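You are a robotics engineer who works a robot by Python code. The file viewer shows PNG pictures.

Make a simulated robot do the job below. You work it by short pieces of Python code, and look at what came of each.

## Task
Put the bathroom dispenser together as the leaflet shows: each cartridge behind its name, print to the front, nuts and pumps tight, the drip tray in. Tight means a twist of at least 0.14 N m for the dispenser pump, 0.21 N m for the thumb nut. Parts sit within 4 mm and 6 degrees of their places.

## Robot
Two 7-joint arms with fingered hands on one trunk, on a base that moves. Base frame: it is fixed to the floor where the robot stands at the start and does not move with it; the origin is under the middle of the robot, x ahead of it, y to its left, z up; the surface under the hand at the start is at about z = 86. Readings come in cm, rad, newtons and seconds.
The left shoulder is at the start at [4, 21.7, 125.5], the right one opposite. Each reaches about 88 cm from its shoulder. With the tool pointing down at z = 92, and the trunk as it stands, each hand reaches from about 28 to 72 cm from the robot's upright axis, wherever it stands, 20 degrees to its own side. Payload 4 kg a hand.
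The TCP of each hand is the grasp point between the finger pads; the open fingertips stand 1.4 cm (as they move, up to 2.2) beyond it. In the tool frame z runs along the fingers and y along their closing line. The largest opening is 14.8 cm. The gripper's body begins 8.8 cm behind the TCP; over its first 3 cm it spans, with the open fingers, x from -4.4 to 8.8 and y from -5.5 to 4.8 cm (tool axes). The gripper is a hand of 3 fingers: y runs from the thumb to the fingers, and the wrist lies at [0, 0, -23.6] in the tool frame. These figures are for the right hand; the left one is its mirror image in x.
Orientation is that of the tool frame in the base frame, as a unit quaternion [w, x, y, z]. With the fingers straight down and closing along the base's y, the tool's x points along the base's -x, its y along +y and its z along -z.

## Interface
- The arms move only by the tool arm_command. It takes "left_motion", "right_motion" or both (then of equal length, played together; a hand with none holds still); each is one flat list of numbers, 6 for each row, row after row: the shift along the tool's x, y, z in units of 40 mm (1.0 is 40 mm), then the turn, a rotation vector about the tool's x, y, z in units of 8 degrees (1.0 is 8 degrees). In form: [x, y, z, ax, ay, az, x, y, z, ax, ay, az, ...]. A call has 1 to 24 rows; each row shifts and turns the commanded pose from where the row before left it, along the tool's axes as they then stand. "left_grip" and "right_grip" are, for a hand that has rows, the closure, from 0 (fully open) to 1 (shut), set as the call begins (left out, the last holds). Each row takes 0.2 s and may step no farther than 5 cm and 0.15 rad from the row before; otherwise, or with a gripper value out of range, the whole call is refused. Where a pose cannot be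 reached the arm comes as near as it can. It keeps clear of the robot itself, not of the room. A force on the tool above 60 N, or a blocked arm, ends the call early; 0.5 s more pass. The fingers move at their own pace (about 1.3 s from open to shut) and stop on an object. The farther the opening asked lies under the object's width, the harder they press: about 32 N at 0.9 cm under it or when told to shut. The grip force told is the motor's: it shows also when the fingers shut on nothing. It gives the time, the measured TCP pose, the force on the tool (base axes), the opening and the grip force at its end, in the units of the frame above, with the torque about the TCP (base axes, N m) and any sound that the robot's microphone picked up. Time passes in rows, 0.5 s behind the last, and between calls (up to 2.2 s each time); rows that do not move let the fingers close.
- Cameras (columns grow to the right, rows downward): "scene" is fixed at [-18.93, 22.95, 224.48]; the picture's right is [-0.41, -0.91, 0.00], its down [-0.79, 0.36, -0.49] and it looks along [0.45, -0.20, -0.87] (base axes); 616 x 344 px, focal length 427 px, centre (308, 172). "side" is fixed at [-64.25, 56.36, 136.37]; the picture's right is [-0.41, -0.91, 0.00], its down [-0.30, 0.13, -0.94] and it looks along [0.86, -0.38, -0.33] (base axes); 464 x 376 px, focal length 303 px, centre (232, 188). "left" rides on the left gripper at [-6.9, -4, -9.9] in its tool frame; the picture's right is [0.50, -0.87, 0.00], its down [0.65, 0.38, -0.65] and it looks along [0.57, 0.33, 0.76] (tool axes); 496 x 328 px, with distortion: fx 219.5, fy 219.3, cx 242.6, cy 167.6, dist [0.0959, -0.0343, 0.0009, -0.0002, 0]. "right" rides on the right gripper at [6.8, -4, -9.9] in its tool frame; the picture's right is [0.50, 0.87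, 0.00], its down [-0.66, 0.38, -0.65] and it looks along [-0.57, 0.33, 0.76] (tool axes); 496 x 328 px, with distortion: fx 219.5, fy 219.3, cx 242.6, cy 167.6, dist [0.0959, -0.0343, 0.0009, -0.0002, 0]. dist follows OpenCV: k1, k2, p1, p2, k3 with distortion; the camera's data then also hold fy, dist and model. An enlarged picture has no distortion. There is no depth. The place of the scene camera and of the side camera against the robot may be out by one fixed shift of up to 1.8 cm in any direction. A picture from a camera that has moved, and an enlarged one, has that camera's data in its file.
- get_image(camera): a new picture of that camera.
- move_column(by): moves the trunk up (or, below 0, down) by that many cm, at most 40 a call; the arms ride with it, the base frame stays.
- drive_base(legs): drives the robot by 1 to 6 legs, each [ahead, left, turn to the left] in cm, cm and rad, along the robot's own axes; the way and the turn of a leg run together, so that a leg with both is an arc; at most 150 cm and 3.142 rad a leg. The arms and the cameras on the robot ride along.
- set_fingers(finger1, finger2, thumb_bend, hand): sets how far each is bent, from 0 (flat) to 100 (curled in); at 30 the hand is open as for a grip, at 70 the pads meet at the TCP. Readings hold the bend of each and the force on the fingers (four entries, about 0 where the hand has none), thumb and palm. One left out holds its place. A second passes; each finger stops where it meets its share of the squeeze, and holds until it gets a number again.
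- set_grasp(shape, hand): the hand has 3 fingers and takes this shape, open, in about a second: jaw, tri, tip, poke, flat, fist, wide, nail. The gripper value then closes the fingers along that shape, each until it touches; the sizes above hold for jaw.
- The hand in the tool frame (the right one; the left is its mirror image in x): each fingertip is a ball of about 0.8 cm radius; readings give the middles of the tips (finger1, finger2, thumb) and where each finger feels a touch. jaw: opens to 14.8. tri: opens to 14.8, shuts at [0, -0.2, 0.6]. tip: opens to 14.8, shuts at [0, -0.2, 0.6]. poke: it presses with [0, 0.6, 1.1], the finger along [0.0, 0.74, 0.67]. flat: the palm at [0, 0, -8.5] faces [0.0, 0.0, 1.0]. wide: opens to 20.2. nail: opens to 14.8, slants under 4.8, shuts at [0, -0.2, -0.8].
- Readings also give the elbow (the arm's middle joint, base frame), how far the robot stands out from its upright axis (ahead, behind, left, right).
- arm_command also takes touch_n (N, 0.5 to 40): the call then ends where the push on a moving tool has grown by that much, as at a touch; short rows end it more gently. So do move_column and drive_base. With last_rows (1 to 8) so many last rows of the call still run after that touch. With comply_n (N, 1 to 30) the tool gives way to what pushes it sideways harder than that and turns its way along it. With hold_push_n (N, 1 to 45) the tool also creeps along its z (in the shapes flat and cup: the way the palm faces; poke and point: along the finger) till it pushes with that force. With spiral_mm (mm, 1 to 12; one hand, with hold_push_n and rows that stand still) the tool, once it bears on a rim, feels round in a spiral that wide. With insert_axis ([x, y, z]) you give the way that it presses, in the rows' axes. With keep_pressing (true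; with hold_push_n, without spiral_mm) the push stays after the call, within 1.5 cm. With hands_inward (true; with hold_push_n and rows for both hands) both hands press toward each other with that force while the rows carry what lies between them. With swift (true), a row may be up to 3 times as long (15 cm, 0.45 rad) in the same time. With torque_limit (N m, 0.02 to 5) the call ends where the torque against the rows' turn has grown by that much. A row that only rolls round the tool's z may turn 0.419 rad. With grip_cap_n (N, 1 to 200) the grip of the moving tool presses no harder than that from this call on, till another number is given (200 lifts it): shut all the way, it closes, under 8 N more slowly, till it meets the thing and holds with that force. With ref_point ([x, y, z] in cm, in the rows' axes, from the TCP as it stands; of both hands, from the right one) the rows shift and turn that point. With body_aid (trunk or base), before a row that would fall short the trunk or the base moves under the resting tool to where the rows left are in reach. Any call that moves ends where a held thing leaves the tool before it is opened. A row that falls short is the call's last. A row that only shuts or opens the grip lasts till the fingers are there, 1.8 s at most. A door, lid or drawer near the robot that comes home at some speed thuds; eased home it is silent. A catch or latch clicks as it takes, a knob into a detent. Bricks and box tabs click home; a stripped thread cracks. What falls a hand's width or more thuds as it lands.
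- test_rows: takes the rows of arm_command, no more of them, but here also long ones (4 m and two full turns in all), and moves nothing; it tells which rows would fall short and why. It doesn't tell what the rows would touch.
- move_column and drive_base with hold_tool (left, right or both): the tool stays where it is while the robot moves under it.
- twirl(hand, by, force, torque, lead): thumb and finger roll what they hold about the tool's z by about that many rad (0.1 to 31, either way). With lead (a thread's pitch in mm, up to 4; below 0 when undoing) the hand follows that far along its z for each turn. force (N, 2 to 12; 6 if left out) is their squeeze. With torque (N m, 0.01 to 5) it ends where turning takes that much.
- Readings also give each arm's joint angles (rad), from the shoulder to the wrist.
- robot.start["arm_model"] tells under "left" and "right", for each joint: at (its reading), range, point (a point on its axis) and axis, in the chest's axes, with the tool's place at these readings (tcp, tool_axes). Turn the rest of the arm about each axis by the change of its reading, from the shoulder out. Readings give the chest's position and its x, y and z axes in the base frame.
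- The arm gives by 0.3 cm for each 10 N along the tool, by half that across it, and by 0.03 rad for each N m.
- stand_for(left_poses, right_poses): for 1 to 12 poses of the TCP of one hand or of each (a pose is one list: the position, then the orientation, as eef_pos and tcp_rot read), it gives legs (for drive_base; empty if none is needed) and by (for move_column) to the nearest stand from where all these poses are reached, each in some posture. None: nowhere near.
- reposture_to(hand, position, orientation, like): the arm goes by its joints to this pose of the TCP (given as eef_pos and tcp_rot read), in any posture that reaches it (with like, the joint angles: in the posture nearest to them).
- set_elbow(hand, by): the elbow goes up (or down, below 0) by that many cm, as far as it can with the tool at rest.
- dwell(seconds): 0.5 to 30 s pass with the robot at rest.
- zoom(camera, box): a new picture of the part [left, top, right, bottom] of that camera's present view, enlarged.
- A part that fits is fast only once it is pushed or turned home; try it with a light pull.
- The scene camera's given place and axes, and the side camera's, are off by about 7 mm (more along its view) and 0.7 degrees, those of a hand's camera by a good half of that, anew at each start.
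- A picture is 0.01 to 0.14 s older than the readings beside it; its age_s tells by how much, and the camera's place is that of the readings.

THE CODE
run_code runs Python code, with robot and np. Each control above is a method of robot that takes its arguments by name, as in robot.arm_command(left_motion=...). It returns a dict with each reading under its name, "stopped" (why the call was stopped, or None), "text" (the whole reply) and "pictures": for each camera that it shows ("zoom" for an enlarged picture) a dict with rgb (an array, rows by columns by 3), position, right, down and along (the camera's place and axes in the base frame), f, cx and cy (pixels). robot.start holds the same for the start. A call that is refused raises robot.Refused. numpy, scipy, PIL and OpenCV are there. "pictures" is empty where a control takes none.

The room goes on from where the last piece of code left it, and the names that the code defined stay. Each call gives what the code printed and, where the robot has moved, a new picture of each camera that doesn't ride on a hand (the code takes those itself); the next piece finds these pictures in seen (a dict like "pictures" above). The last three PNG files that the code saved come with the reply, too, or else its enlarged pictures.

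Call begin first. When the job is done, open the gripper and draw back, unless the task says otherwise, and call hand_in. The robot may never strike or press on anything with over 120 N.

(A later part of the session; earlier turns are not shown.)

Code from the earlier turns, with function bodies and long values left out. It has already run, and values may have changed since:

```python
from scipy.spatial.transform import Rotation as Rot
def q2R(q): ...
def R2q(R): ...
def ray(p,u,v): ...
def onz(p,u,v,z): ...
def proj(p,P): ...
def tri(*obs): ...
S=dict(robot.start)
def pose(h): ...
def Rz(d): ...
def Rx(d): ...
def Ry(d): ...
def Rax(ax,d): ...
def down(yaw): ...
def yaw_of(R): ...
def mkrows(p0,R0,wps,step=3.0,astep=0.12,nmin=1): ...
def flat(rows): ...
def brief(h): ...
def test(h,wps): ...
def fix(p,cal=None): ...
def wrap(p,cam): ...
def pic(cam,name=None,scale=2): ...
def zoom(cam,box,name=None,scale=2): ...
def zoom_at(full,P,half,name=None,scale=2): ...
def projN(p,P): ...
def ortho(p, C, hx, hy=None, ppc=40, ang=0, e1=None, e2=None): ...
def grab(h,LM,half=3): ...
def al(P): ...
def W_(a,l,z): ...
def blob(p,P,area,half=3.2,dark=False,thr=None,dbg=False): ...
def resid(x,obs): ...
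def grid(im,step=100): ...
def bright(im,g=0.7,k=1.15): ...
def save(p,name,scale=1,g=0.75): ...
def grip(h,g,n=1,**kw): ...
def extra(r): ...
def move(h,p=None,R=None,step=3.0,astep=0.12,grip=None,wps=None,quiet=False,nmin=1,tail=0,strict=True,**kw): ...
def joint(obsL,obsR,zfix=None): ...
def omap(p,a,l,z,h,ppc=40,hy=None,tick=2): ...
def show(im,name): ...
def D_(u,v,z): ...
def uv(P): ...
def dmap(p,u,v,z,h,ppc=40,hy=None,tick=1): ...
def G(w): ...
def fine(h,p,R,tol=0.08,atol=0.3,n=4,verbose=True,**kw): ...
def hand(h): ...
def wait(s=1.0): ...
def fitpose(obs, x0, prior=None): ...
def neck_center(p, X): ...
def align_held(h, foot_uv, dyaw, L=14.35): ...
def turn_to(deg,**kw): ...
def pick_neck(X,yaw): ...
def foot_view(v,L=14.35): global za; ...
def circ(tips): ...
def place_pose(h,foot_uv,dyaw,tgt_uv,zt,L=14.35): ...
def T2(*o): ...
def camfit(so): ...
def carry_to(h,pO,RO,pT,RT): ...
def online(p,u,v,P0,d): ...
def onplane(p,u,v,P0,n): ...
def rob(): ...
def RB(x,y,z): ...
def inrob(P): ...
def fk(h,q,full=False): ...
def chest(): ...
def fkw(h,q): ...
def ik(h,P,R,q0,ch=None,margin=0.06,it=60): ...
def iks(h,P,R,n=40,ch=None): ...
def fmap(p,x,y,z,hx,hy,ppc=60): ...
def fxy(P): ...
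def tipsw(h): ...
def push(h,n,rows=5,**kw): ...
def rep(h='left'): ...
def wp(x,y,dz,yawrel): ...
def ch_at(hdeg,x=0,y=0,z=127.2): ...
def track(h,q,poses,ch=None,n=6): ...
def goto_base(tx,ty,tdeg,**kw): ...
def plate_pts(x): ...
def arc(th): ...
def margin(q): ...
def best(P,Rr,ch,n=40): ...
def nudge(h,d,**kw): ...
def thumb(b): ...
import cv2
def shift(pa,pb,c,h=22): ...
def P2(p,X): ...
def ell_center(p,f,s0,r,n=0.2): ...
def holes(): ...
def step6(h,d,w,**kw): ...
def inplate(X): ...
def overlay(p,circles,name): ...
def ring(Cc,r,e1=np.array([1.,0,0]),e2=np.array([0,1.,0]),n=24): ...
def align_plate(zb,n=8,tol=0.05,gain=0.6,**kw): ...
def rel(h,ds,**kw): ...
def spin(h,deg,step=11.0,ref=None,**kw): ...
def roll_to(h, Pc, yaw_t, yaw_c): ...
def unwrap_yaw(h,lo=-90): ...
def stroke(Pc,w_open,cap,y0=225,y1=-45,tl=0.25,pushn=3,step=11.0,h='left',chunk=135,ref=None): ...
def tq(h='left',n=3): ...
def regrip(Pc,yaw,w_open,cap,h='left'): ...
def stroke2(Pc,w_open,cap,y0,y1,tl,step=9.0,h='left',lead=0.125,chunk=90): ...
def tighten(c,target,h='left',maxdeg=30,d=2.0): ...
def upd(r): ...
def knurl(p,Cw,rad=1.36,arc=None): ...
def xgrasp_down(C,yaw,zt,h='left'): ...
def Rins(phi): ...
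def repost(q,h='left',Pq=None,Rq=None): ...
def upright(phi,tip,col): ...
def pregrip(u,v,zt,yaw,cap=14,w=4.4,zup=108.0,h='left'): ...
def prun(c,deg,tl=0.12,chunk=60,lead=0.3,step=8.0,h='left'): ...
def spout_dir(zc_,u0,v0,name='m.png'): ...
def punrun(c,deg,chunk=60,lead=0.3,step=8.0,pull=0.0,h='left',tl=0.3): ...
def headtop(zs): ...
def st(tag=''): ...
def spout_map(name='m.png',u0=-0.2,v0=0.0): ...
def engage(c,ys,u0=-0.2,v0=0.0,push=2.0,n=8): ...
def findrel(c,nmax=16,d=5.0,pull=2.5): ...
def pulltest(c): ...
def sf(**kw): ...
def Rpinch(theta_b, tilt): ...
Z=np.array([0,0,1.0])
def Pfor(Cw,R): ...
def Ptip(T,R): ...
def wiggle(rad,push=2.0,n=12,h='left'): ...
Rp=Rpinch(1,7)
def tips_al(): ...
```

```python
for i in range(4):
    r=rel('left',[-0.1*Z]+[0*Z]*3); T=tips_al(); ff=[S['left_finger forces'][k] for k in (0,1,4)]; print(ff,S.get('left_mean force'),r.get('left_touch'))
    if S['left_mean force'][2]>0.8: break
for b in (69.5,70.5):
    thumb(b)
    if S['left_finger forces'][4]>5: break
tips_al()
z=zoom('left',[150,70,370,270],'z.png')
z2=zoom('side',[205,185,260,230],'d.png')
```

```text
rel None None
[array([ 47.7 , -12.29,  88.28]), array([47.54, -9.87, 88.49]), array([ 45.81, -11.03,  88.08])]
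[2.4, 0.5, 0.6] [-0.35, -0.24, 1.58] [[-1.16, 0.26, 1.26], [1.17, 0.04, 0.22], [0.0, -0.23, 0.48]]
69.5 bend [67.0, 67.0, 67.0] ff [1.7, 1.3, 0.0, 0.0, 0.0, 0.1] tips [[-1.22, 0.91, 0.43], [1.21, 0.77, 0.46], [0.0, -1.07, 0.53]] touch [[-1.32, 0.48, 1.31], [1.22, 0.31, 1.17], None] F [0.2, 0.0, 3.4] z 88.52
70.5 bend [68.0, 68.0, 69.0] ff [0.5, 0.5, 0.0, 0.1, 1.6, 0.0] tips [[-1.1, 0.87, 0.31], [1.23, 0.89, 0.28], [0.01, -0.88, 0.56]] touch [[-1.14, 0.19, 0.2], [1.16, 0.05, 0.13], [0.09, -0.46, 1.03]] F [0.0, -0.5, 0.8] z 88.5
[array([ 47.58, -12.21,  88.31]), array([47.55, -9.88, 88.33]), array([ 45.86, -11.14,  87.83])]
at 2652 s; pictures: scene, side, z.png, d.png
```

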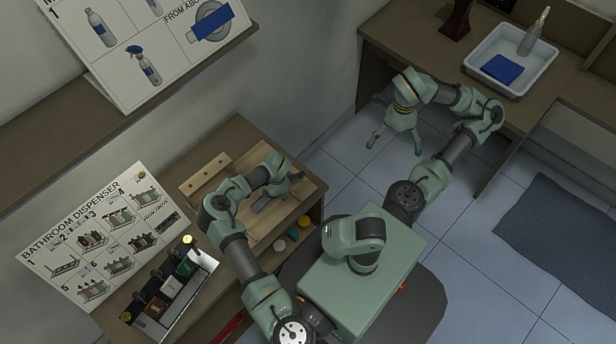

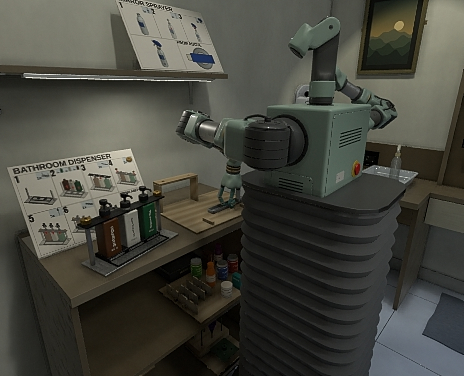

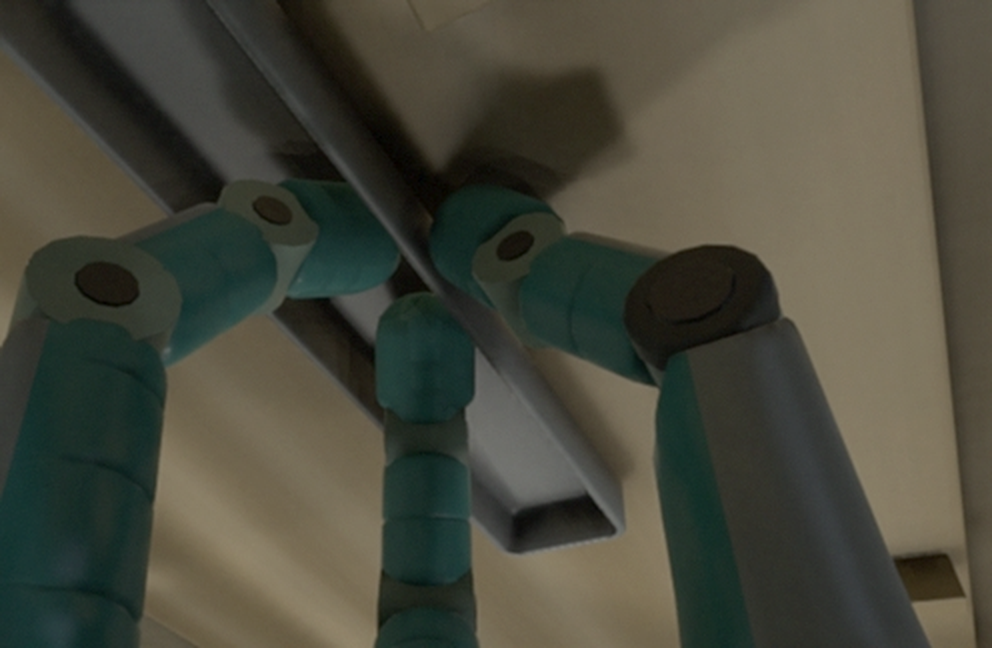

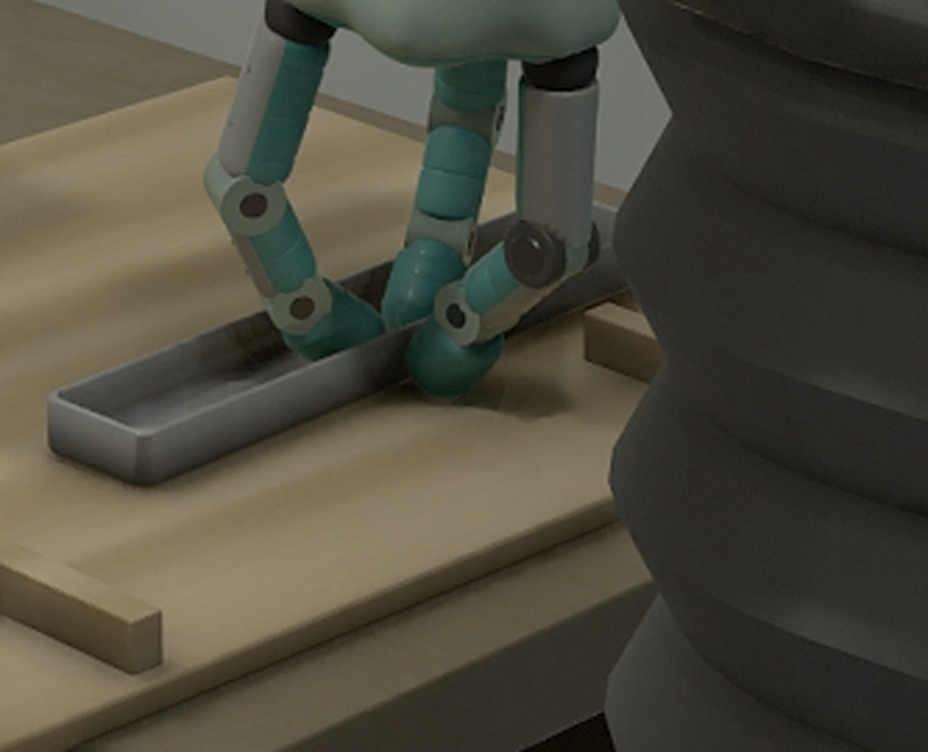

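```python
for b in (71.5,72.5):
    thumb(b)
    if S['left_finger forces'][4]>4.5: break
tips_al()
z=zoom('left',[150,70,370,270],'z.png')
z2=zoom('side',[205,185,260,230],'d.png')
```

```text
71.5 bend [66.0, 66.0, 70.0] ff [5.4, 4.7, 0.1, 0.0, 5.7, 0.0] tips [[-1.13, 0.97, 0.57], [1.15, 0.85, 0.63], [-0.03, -0.64, 0.55]] touch [[-1.21, 0.49, 1.19], [1.31, 0.38, 1.01], [-0.01, 0.03, 0.73]] F [-1.8, 0.4, 5.3] z 88.68
[array([ 47.73, -12.22,  88.24]), array([47.56, -9.94, 88.16]), array([ 46.1 , -11.15,  88.05])]
at 2653 s; pictures: scene, side, z.png, d.png
```

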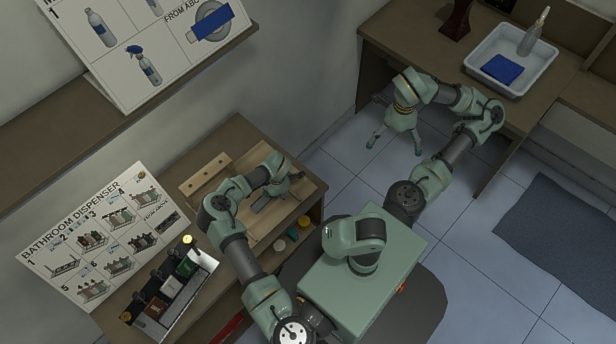

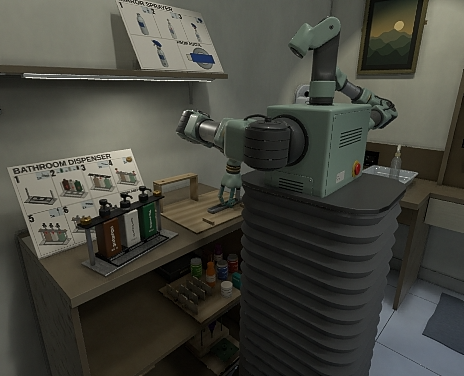

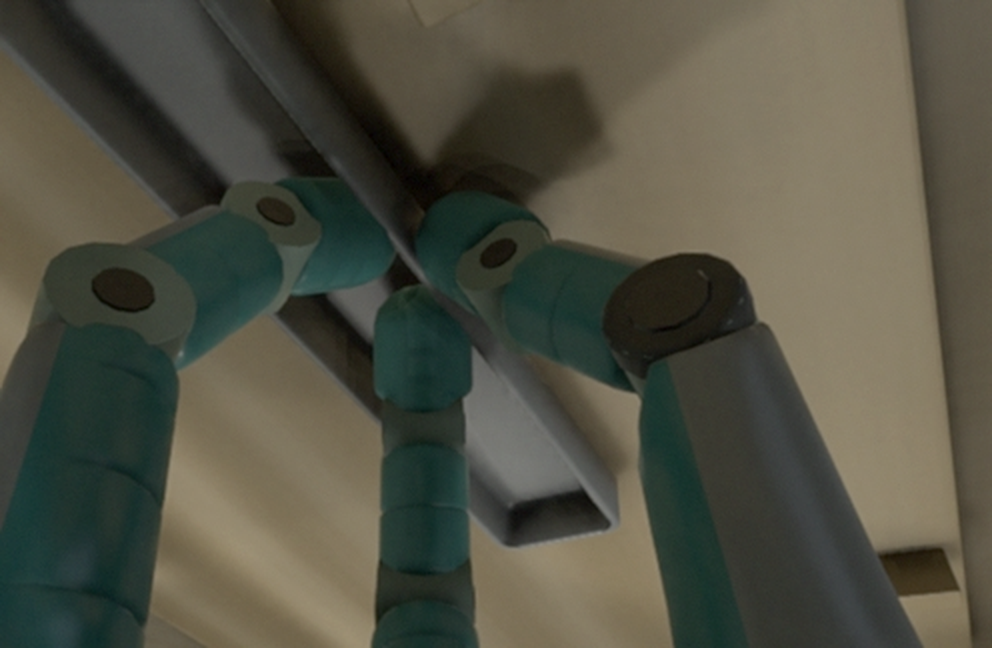

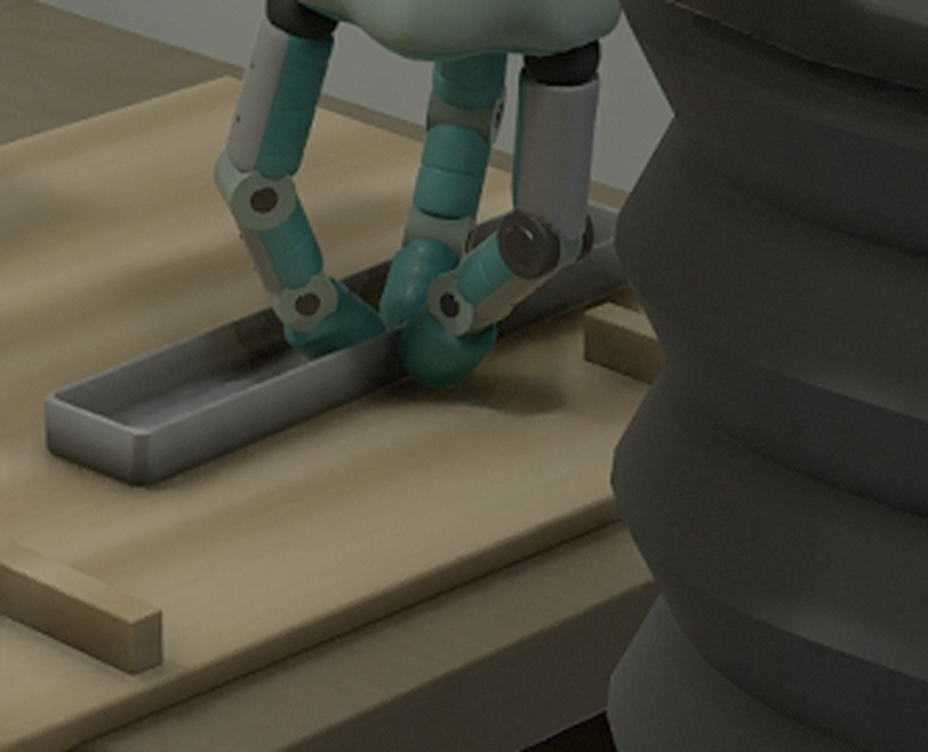

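```python
def gs(r=None):
    print('z %.2f'%S['left_eef_pos'][2],S['left_bend'],[S['left_finger forces'][k] for k in (0,1,4)],S.get('left_mean force'),S['left_ft_torque'],S['left_fingertips'],(r or {}).get('left_touch'))
for d in (0.2,0.2,0.3,0.4):
    r=rel('left',[d*Z]+[0*Z]*3); gs(r)
z=zoom('left',[150,70,370,270],'z.png')
z2=zoom('side',[205,185,260,230],'d.png')
```

```text
rel None None
z 88.70 [66.0, 66.0, 70.0] [3.9, 3.5, 5.0] [-0.52, 0.35, 2.14] [-0.02, -0.02, 0.01] [[-1.18, 0.99, 0.59], [1.28, 0.94, 0.63], [-0.03, -0.64, 0.55]] [[-1.3, 0.5, 1.0], [1.32, 0.37, 0.74], [0.03, 0.03, 0.67]]
rel None None
z 88.88 [67.0, 67.0, 70.0] [2.6, 2.5, 5.2] [-0.04, 0.2, -0.2] [-0.01, -0.03, 0.0] [[-0.9, 0.96, 0.65], [0.96, 0.94, 0.49], [0.02, -0.54, 0.69]] [[-0.88, 0.42, 0.54], [0.82, 0.39, 0.52], [-0.1, 0.1, 0.63]]
rel None None
z 89.10 [69.0, 69.0, 70.0] [2.9, 2.5, 5.1] [0.17, 0.02, -0.16] [0.0, -0.01, -0.01] [[-0.62, 1.05, 0.52], [0.78, 0.9, 0.37], [-0.01, -0.54, 0.58]] [[-0.76, 0.39, 0.3], [0.68, 0.37, 0.43], [0.06, -0.01, 0.6]]
rel None None
z 89.69 [69.0, 69.0, 70.0] [2.8, 2.7, 5.1] [-0.05, -0.37, -0.32] [0.01, 0.04, -0.02] [[-0.62, 1.05, 0.52], [0.78, 0.9, 0.37], [-0.01, -0.54, 0.58]] [[-0.64, 0.42, 0.58], [0.63, 0.31, 0.37], [-0.04, 0.07, 0.6]]
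at 2657 s; pictures: scene, side, z.png, d.png
```

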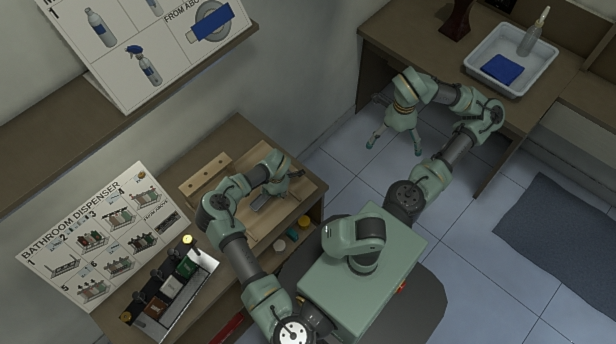

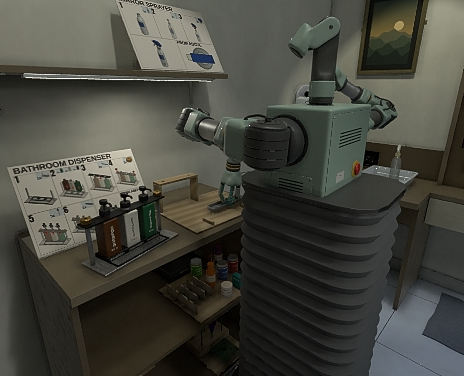

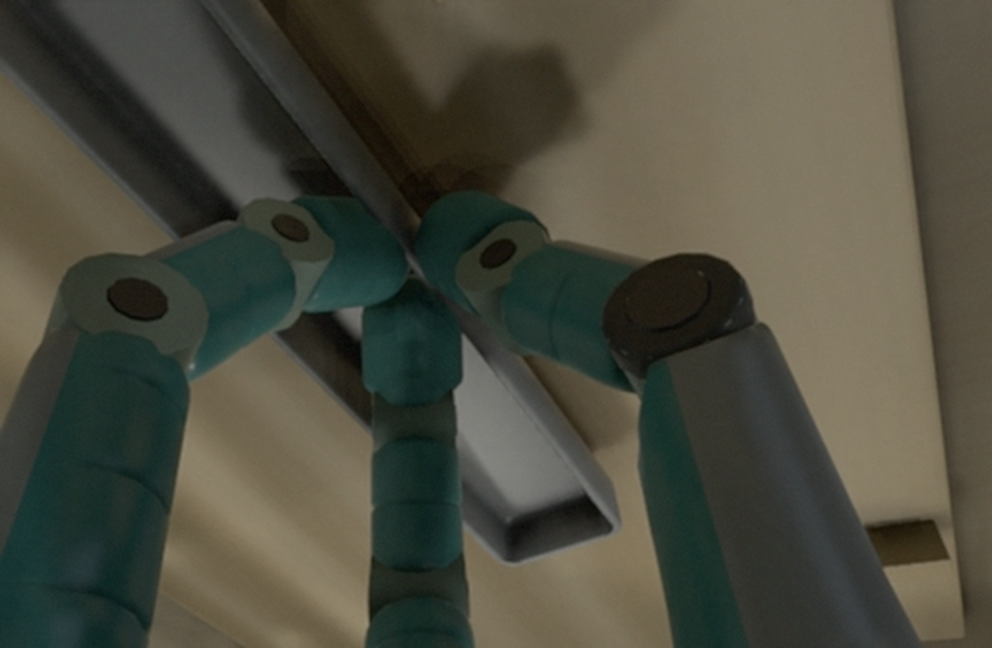

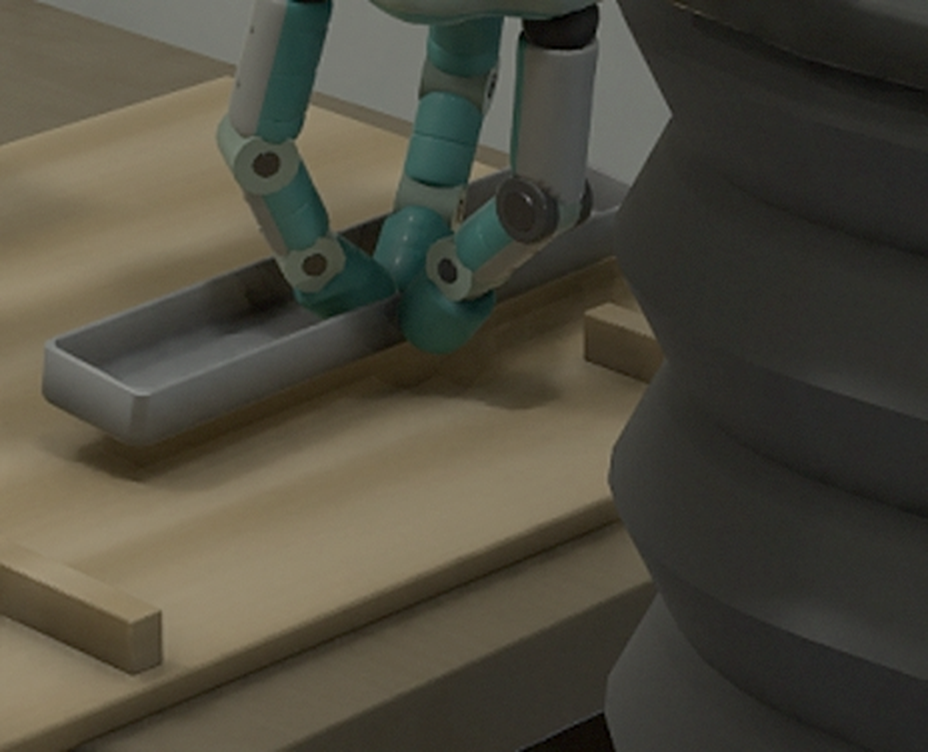

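```python
za=zoom('left',[150,70,370,270])
r=upd(robot.dwell(seconds=8)); gs(r)
zb=zoom('left',[150,70,370,270],'z.png')
print(np.abs(za['rgb'].astype(int)-zb['rgb'].astype(int)).mean())
pl=pic('left','l.png')
ps=pic('scene'); z3=zoom_at(ps,W_(48,-11,89),8,'s.png')
```

```text
z 89.69 [69.0, 69.0, 70.0] [2.9, 2.6, 5.2] [-0.02, 0.01, -0.37] [-0.04, -0.01, 0.01] [[-0.62, 1.05, 0.52], [0.78, 0.9, 0.37], [-0.01, -0.54, 0.58]] [[-0.68, 0.41, 0.56], [0.66, 0.37, 0.35], [-0.04, -0.03, 0.64]]
3.2875721823974513
at 2665 s; pictures: scene, side, z.png, l.png, s.png
```

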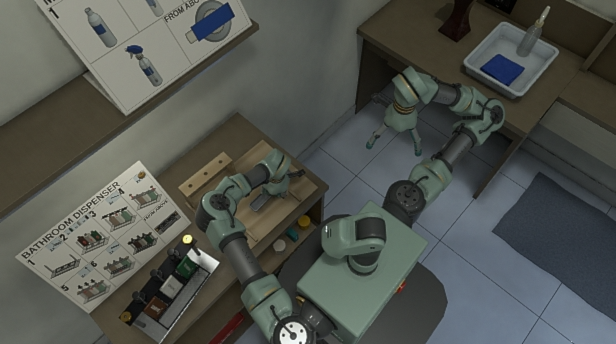

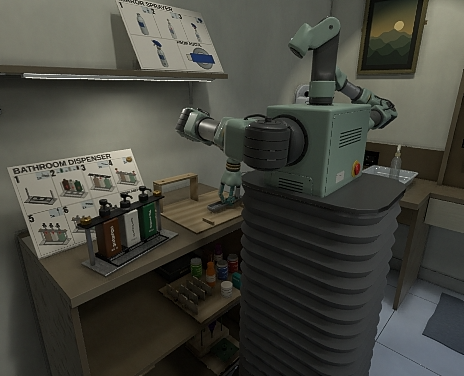

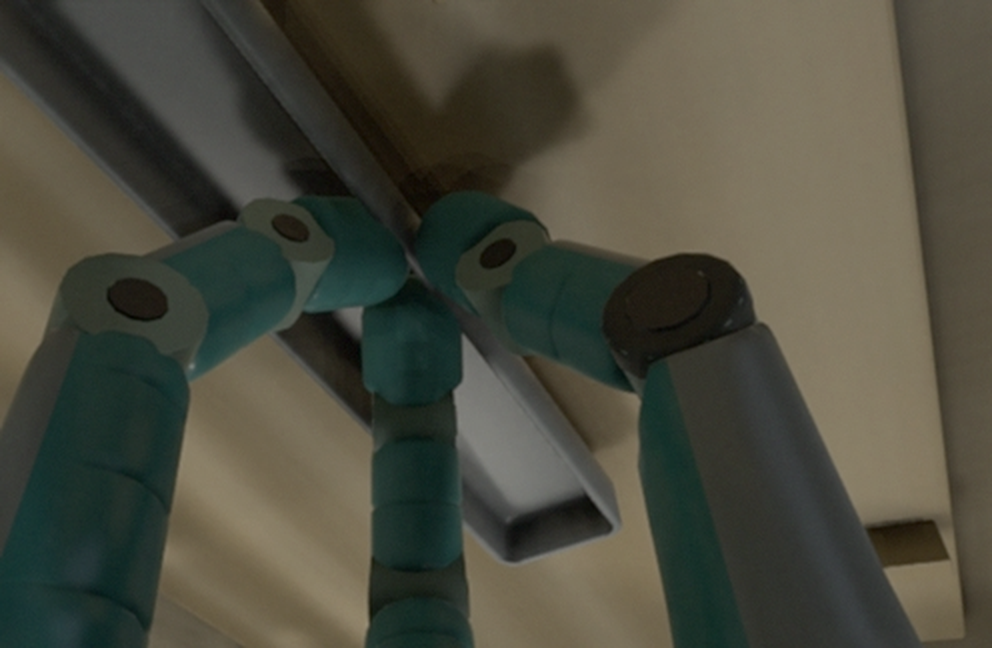

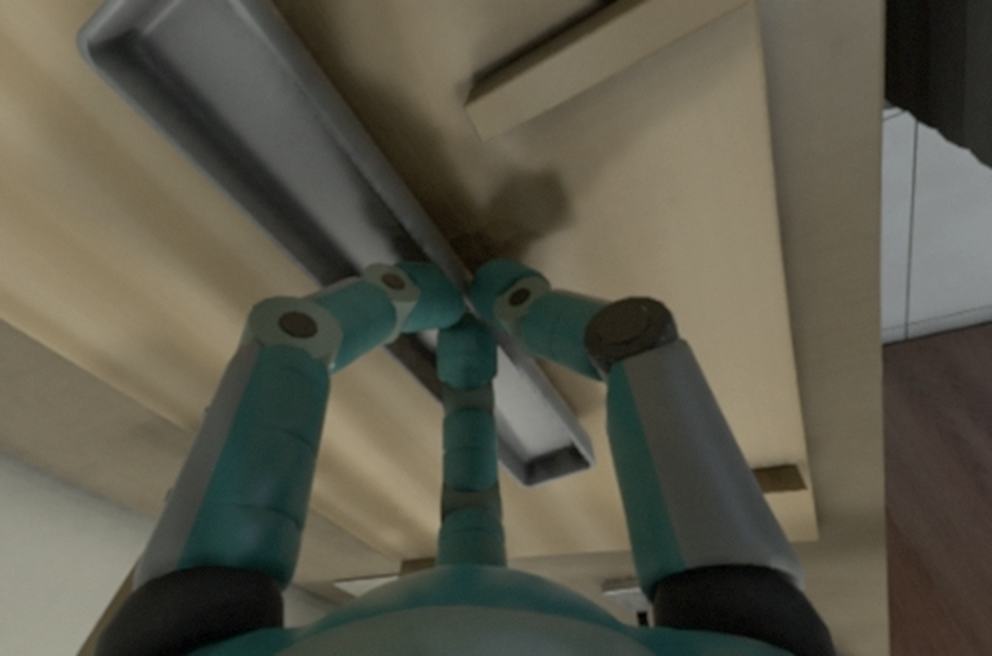

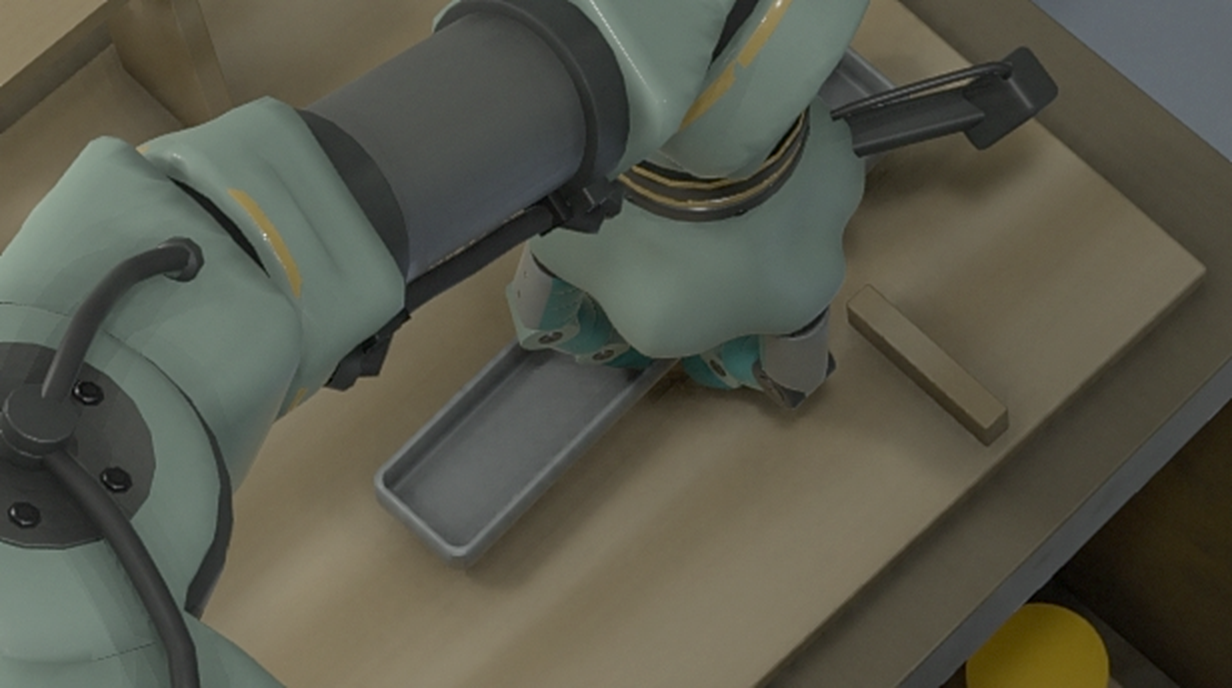

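```python
from scipy.optimize import least_squares
zs=zoom('side',[205,185,260,230])
TL,TW,TH=19.5,3.7,1.45
def tray_pts(x):  # x: centre of the top rim (world), rotvec ; tray axes: e0 back, e1 left, e2 up
    Rm=Rot.from_rotvec(x[3:]).as_matrix()@Rz(22)
    return lambda a,b,c=0: x[:3]+Rm@np.array([a,b,c]),Rm
def pl_res(p,A,B,px):
    o,d=ray(p,*px); n=np.cross(B-A,d); n/=np.linalg.norm(n); return (A-o)@n
def res(x):
    f,_=tray_pts(x); w=TW/2; l=TL/2; r=[]
    for px in [(0,66),(185,255),(275,335),(365,428),(470,533)]: r.append(pl_res(zb,f(w,-l),f(w,l),np.array(px)/2))
    for px in [(203,0),(400,245),(462,328),(600,512)]: r.append(pl_res(zb,f(-w+0.2,-l),f(-w+0.2,l),np.array(px)/2))
    for px in [(525,561),(600,541)]: r.append(pl_res(zb,f(-w,l),f(w,l),np.array(px)/2))
    for px in [(92,18),(108,0)]: r.append(0.5*pl_res(pl,f(-w,-l),f(w,-l),np.array(px)/2))
    for px in [(385,465),(515,343)]: r.append(0.5*pl_res(z3,f(w,-l),f(w,l),np.array(px)/2))
    for px in [(385,500),(445,557)]: r.append(0.5*pl_res(z3,f(-w,l),f(w,l),np.array(px)/2))
    for px in [(60,339),(380,219),(505,170)]: r.append(0.7*pl_res(zs,f(w,-l),f(w,l),np.array(px)/2))
    for px in [(155,396),(385,299)]: r.append(0.7*pl_res(zs,f(-w,-l),f(-w,l),np.array(px)/2))
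    for px in [(50,353),(125,395)]: r.append(0.7*pl_res(zs,f(-w,l),f(w,l),np.array(px)/2))
    return np.array(r)
s=least_squares(res,np.r_[W_(48.6,-11.1,89.5),0,0,0]); x=s.x
print(np.round(s.fun,2)); f,Rm=tray_pts(x); print(al(x[:3]),np.degrees(Rz(22).T@x[3:]))
P,R=pose('left'); T_p=R.T@(x[:3]-P); T_R=R.T@Rm; print(T_p); print(np.round(T_R,3))
def wire(p,x,name,sc=2):
    f,_=tray_pts(x); im=cv2.resize(p['rgb'],None,fx=sc,fy=sc,interpolation=cv2.INTER_CUBIC); im=bright(im,0.7).copy()
    w=TW/2;l=TL/2
    for c,col in((0,(255,0,0)),(-TH,(255,255,0))):
        C=[f(w,l,c),f(-w,l,c),f(-w,-l,c),f(w,-l,c)]
        for A,B in zip(C,C[1:]+C[:1]):
            for t in np.linspace(0,1,30):
                q=proj(p,A+(B-A)*t)*sc
                if np.all(np.abs(q)<3000): cv2.circle(im,(int(q[0]),int(q[1])),1,col,-1)
    show(im,name)
wire(zb,x,'z.png'); wire(zs,x,'d.png'); wire(pl,x,'l.png')
```

```text
[ 0.01  0.09 -0.04  0.02  0.05 -0.01 -0.06 -0.01  0.14 -0.17 -0.19 -0.05 -0.06 -0.06 -0.11  0.57  0.5  -0.06 -0.02  0.03 -0.13  0.   -0.28 -0.4 ]
[ 48.485 -11.33   89.341] [ 1.547 -4.523  3.672]
[-0.205  1.779  0.576]
[[ 0.04   0.999 -0.029]
 [ 0.998 -0.039  0.047]
 [ 0.045 -0.031 -0.998]]
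at 2665 s; pictures: z.png, d.png, l.png
```

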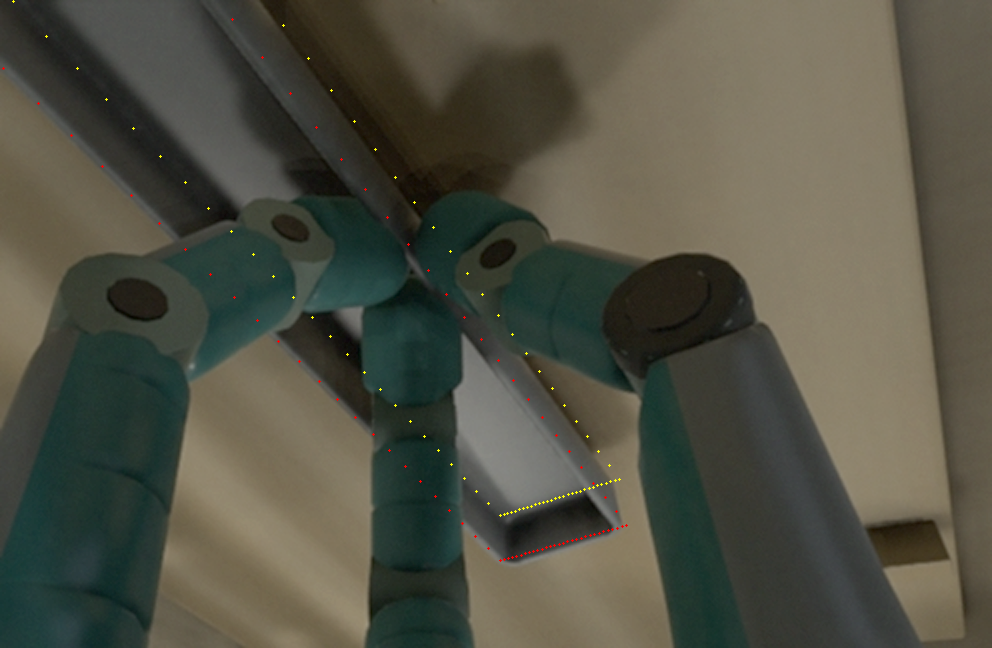

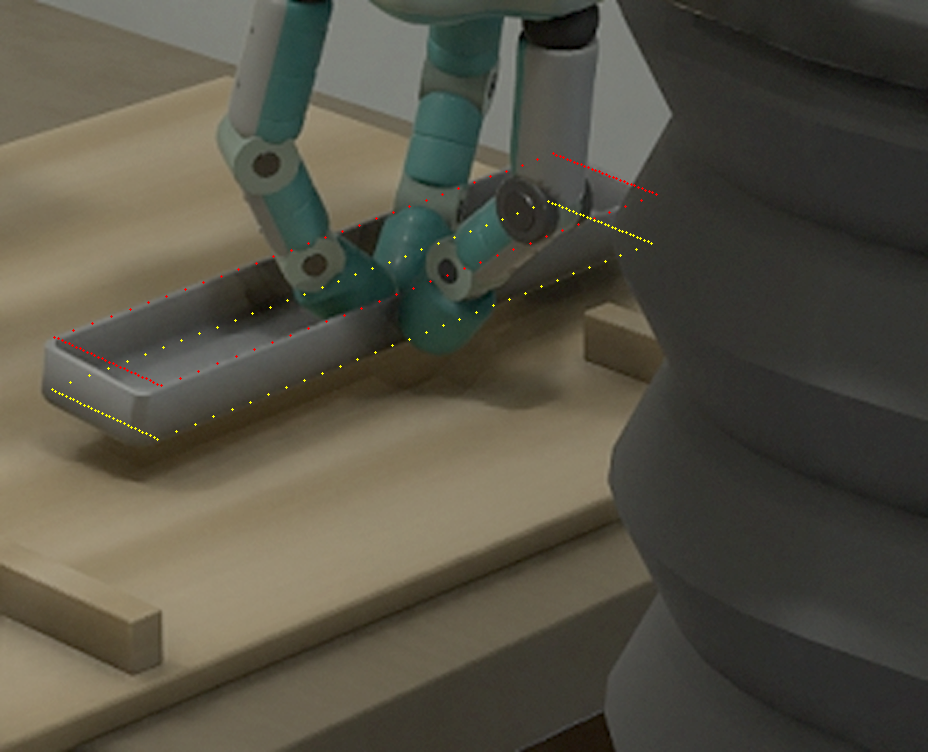

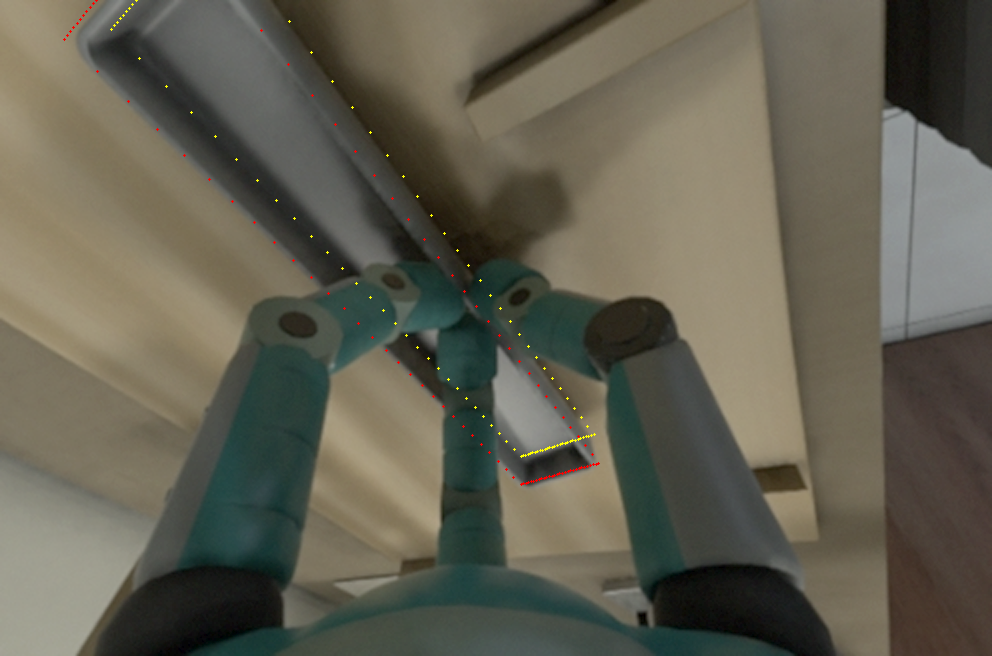

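```python
Rq=Rpinch(11.6,7)
wps=[(W_(46.6,-11.1,92),Rp),(D_(-9,-28,92),Rq),(D_(-9,0.15,92),Rq),(D_(-7.2,0.15,89),Rq)]
print(al(wps[1][0]),al(wps[2][0]))
t=test('left',wps); print(t['text'][:400])
if 'every row' in t['text']:
    r=move('left',wps=wps[:1],step=0.7); gs(r)
    r=move('left',wps=wps[1:2],step=1.2,astep=0.03,tail=2); gs(r)
z=zoom('left',[150,70,370,270],'z.png')
z2=zoom('side',[70,150,230,280],'d.png')
```

```text
[44.45   5.999 92.   ] [38.473 33.507 92.   ]
every row is in reach
left fingertips at the last pose, as now bent (base frame): [[26.0, 46.7, 88.5], [25.0, 47.9, 88.6], [24.3, 46.4, 88.2]]
left t 2666.5 p [47.34  7.37 92.06] yaw -67.3 tilt 7.3 F [-0.4, -0.5, -0.5] T [0.0, 0.03, 0.02] w 0.19 ff 5.7 q [1.681, -0.187, -2.012, 1.438, -1.902, 1.325, -1.937] elb [30.36, 27.93, 126.95] stop None
z 92.06 [69.0, 69.0, 70.0] [2.9, 2.6, 5.0] [-0.02, 0.01, -0.37] [0.0, 0.03, 0.02] [[-0.62, 1.05, 0.52], [0.78, 0.9, 0.37], [-0.01, -0.54, 0.58]] [[-0.62, 0.38, 0.44], [0.66, 0.34, 0.43], [0.05, 0.04, 0.6]]
left t 2670.0 p [38.97 21.99 91.99] yaw -56.4 tilt 6.9 F [-0.5, 0.2, -0.1] T [-0.07, 0.02, 0.01] w 0.18 ff 5.9 q [1.738, 0.232, -2.087, 1.904, -2.059, 1.292, -1.667] elb [24.22, 42.15, 129.23] stop None
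z 91.99 [69.0, 69.0, 70.0] [3.0, 2.7, 5.1] [-0.35, 0.31, -0.08] [-0.07, 0.02, 0.01] [[-0.78, 1.03, 0.42], [0.78, 0.9, 0.37], [-0.01, -0.54, 0.58]] [[-0.7, 0.39, 0.38], [0.69, 0.37, 0.39], [-0.03, -0.05, 0.63]]
at 2670 s; pictures: scene, side, z.png, d.png
```

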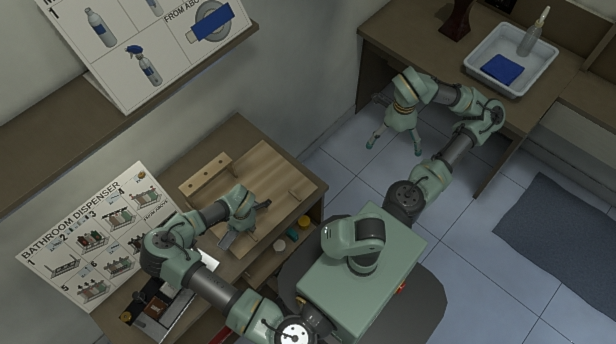

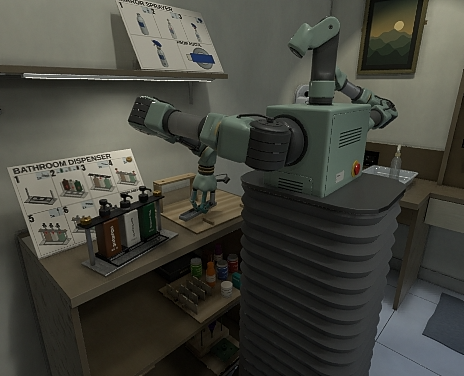

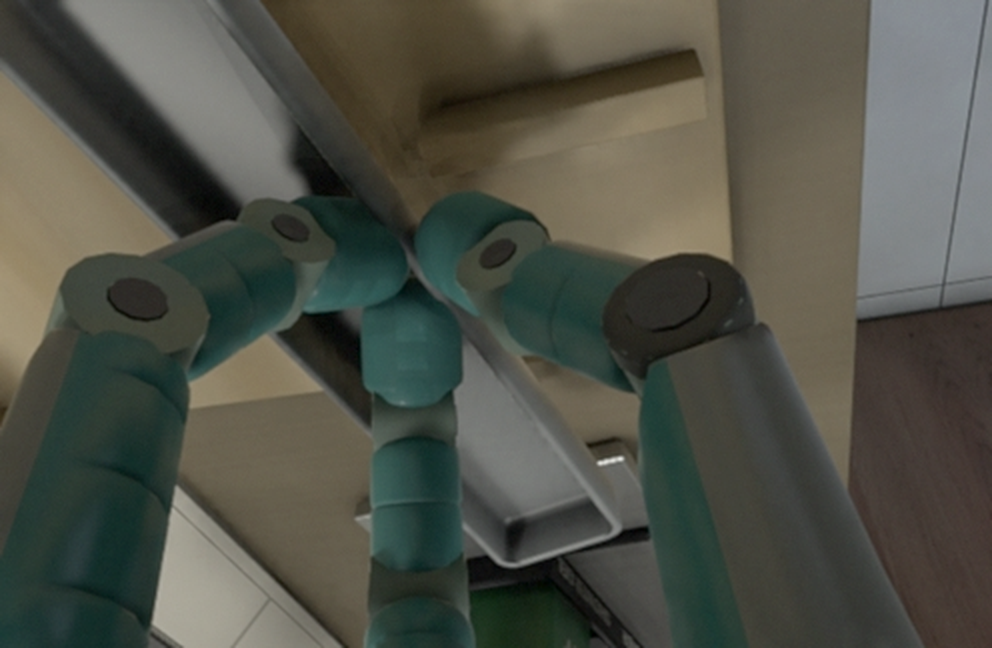

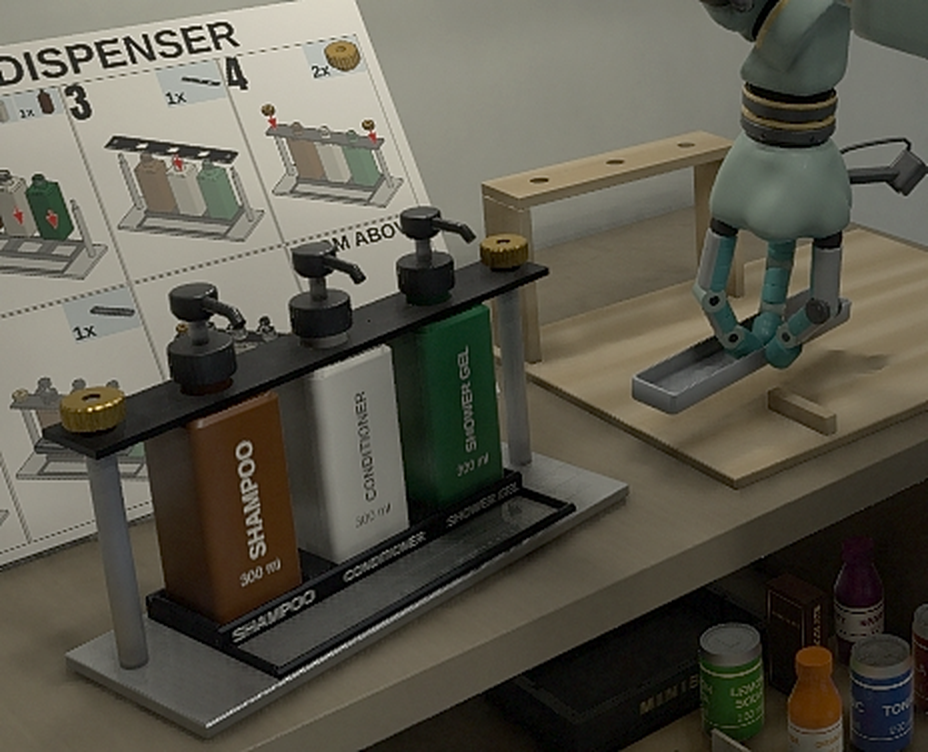

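```python
r=move('left',D_(-9.3,-12,91.6),Rq,step=1.0,tail=1,touch_n=4); gs(r)
z1=zoom('side',[70,150,200,270],'d1.png')
if not r['stopped']:
    r=move('left',D_(-9.2,0.15,91.2),Rq,step=1.0,tail=2,touch_n=4); gs(r)
st()
z=pic('left','l.png')
z2=zoom('side',[70,150,200,270],'d.png')
```

```text
left t 2677.0 p [29.81 35.32 91.62] yaw -56.2 tilt 6.8 F [-0.3, -0.2, -0.3] T [0.0, -0.03, 0.01] w 0.18 ff 5.1 q [1.806, 0.66, -2.239, 2.169, -2.196, 1.234, -1.78] elb [12.24, 52.75, 129.52] stop None
z 91.62 [69.0, 69.0, 70.0] [2.8, 2.8, 5.1] [-0.35, 0.31, -0.08] [0.0, -0.03, 0.01] [[-0.7, 0.88, 0.42], [0.78, 0.9, 0.37], [-0.01, -0.54, 0.58]] [[-0.72, 0.4, 0.4], [0.72, 0.42, 0.45], [0.01, -0.05, 0.59]]
left t 2682.5 p [22.82 45.5  91.08] yaw -56.4 tilt 6.8 F [0.3, 0.9, -0.4] T [-0.01, 0.01, 0.01] w 0.18 ff 5.8 q [1.77, 1.07, -2.197, 2.189, -2.26, 1.319, -2.183] elb [-1.19, 57.58, 126.4] stop None
z 91.08 [69.0, 69.0, 70.0] [2.9, 2.6, 5.1] [0.01, -0.29, -0.52] [-0.01, 0.01, 0.01] [[-0.7, 0.88, 0.42], [0.78, 0.9, 0.37], [-0.01, -0.54, 0.58]] [[-0.68, 0.39, 0.37], [0.66, 0.35, 0.43], [0.02, 0.01, 0.61]]
 yaw -56.4 [-9.24  0.34 91.08] [0.01, -0.29, -0.52] [-0.01, 0.01, 0.01] [2.9, 2.6, 5.1]
at 2683 s; pictures: scene, side, d1.png, l.png, d.png
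```

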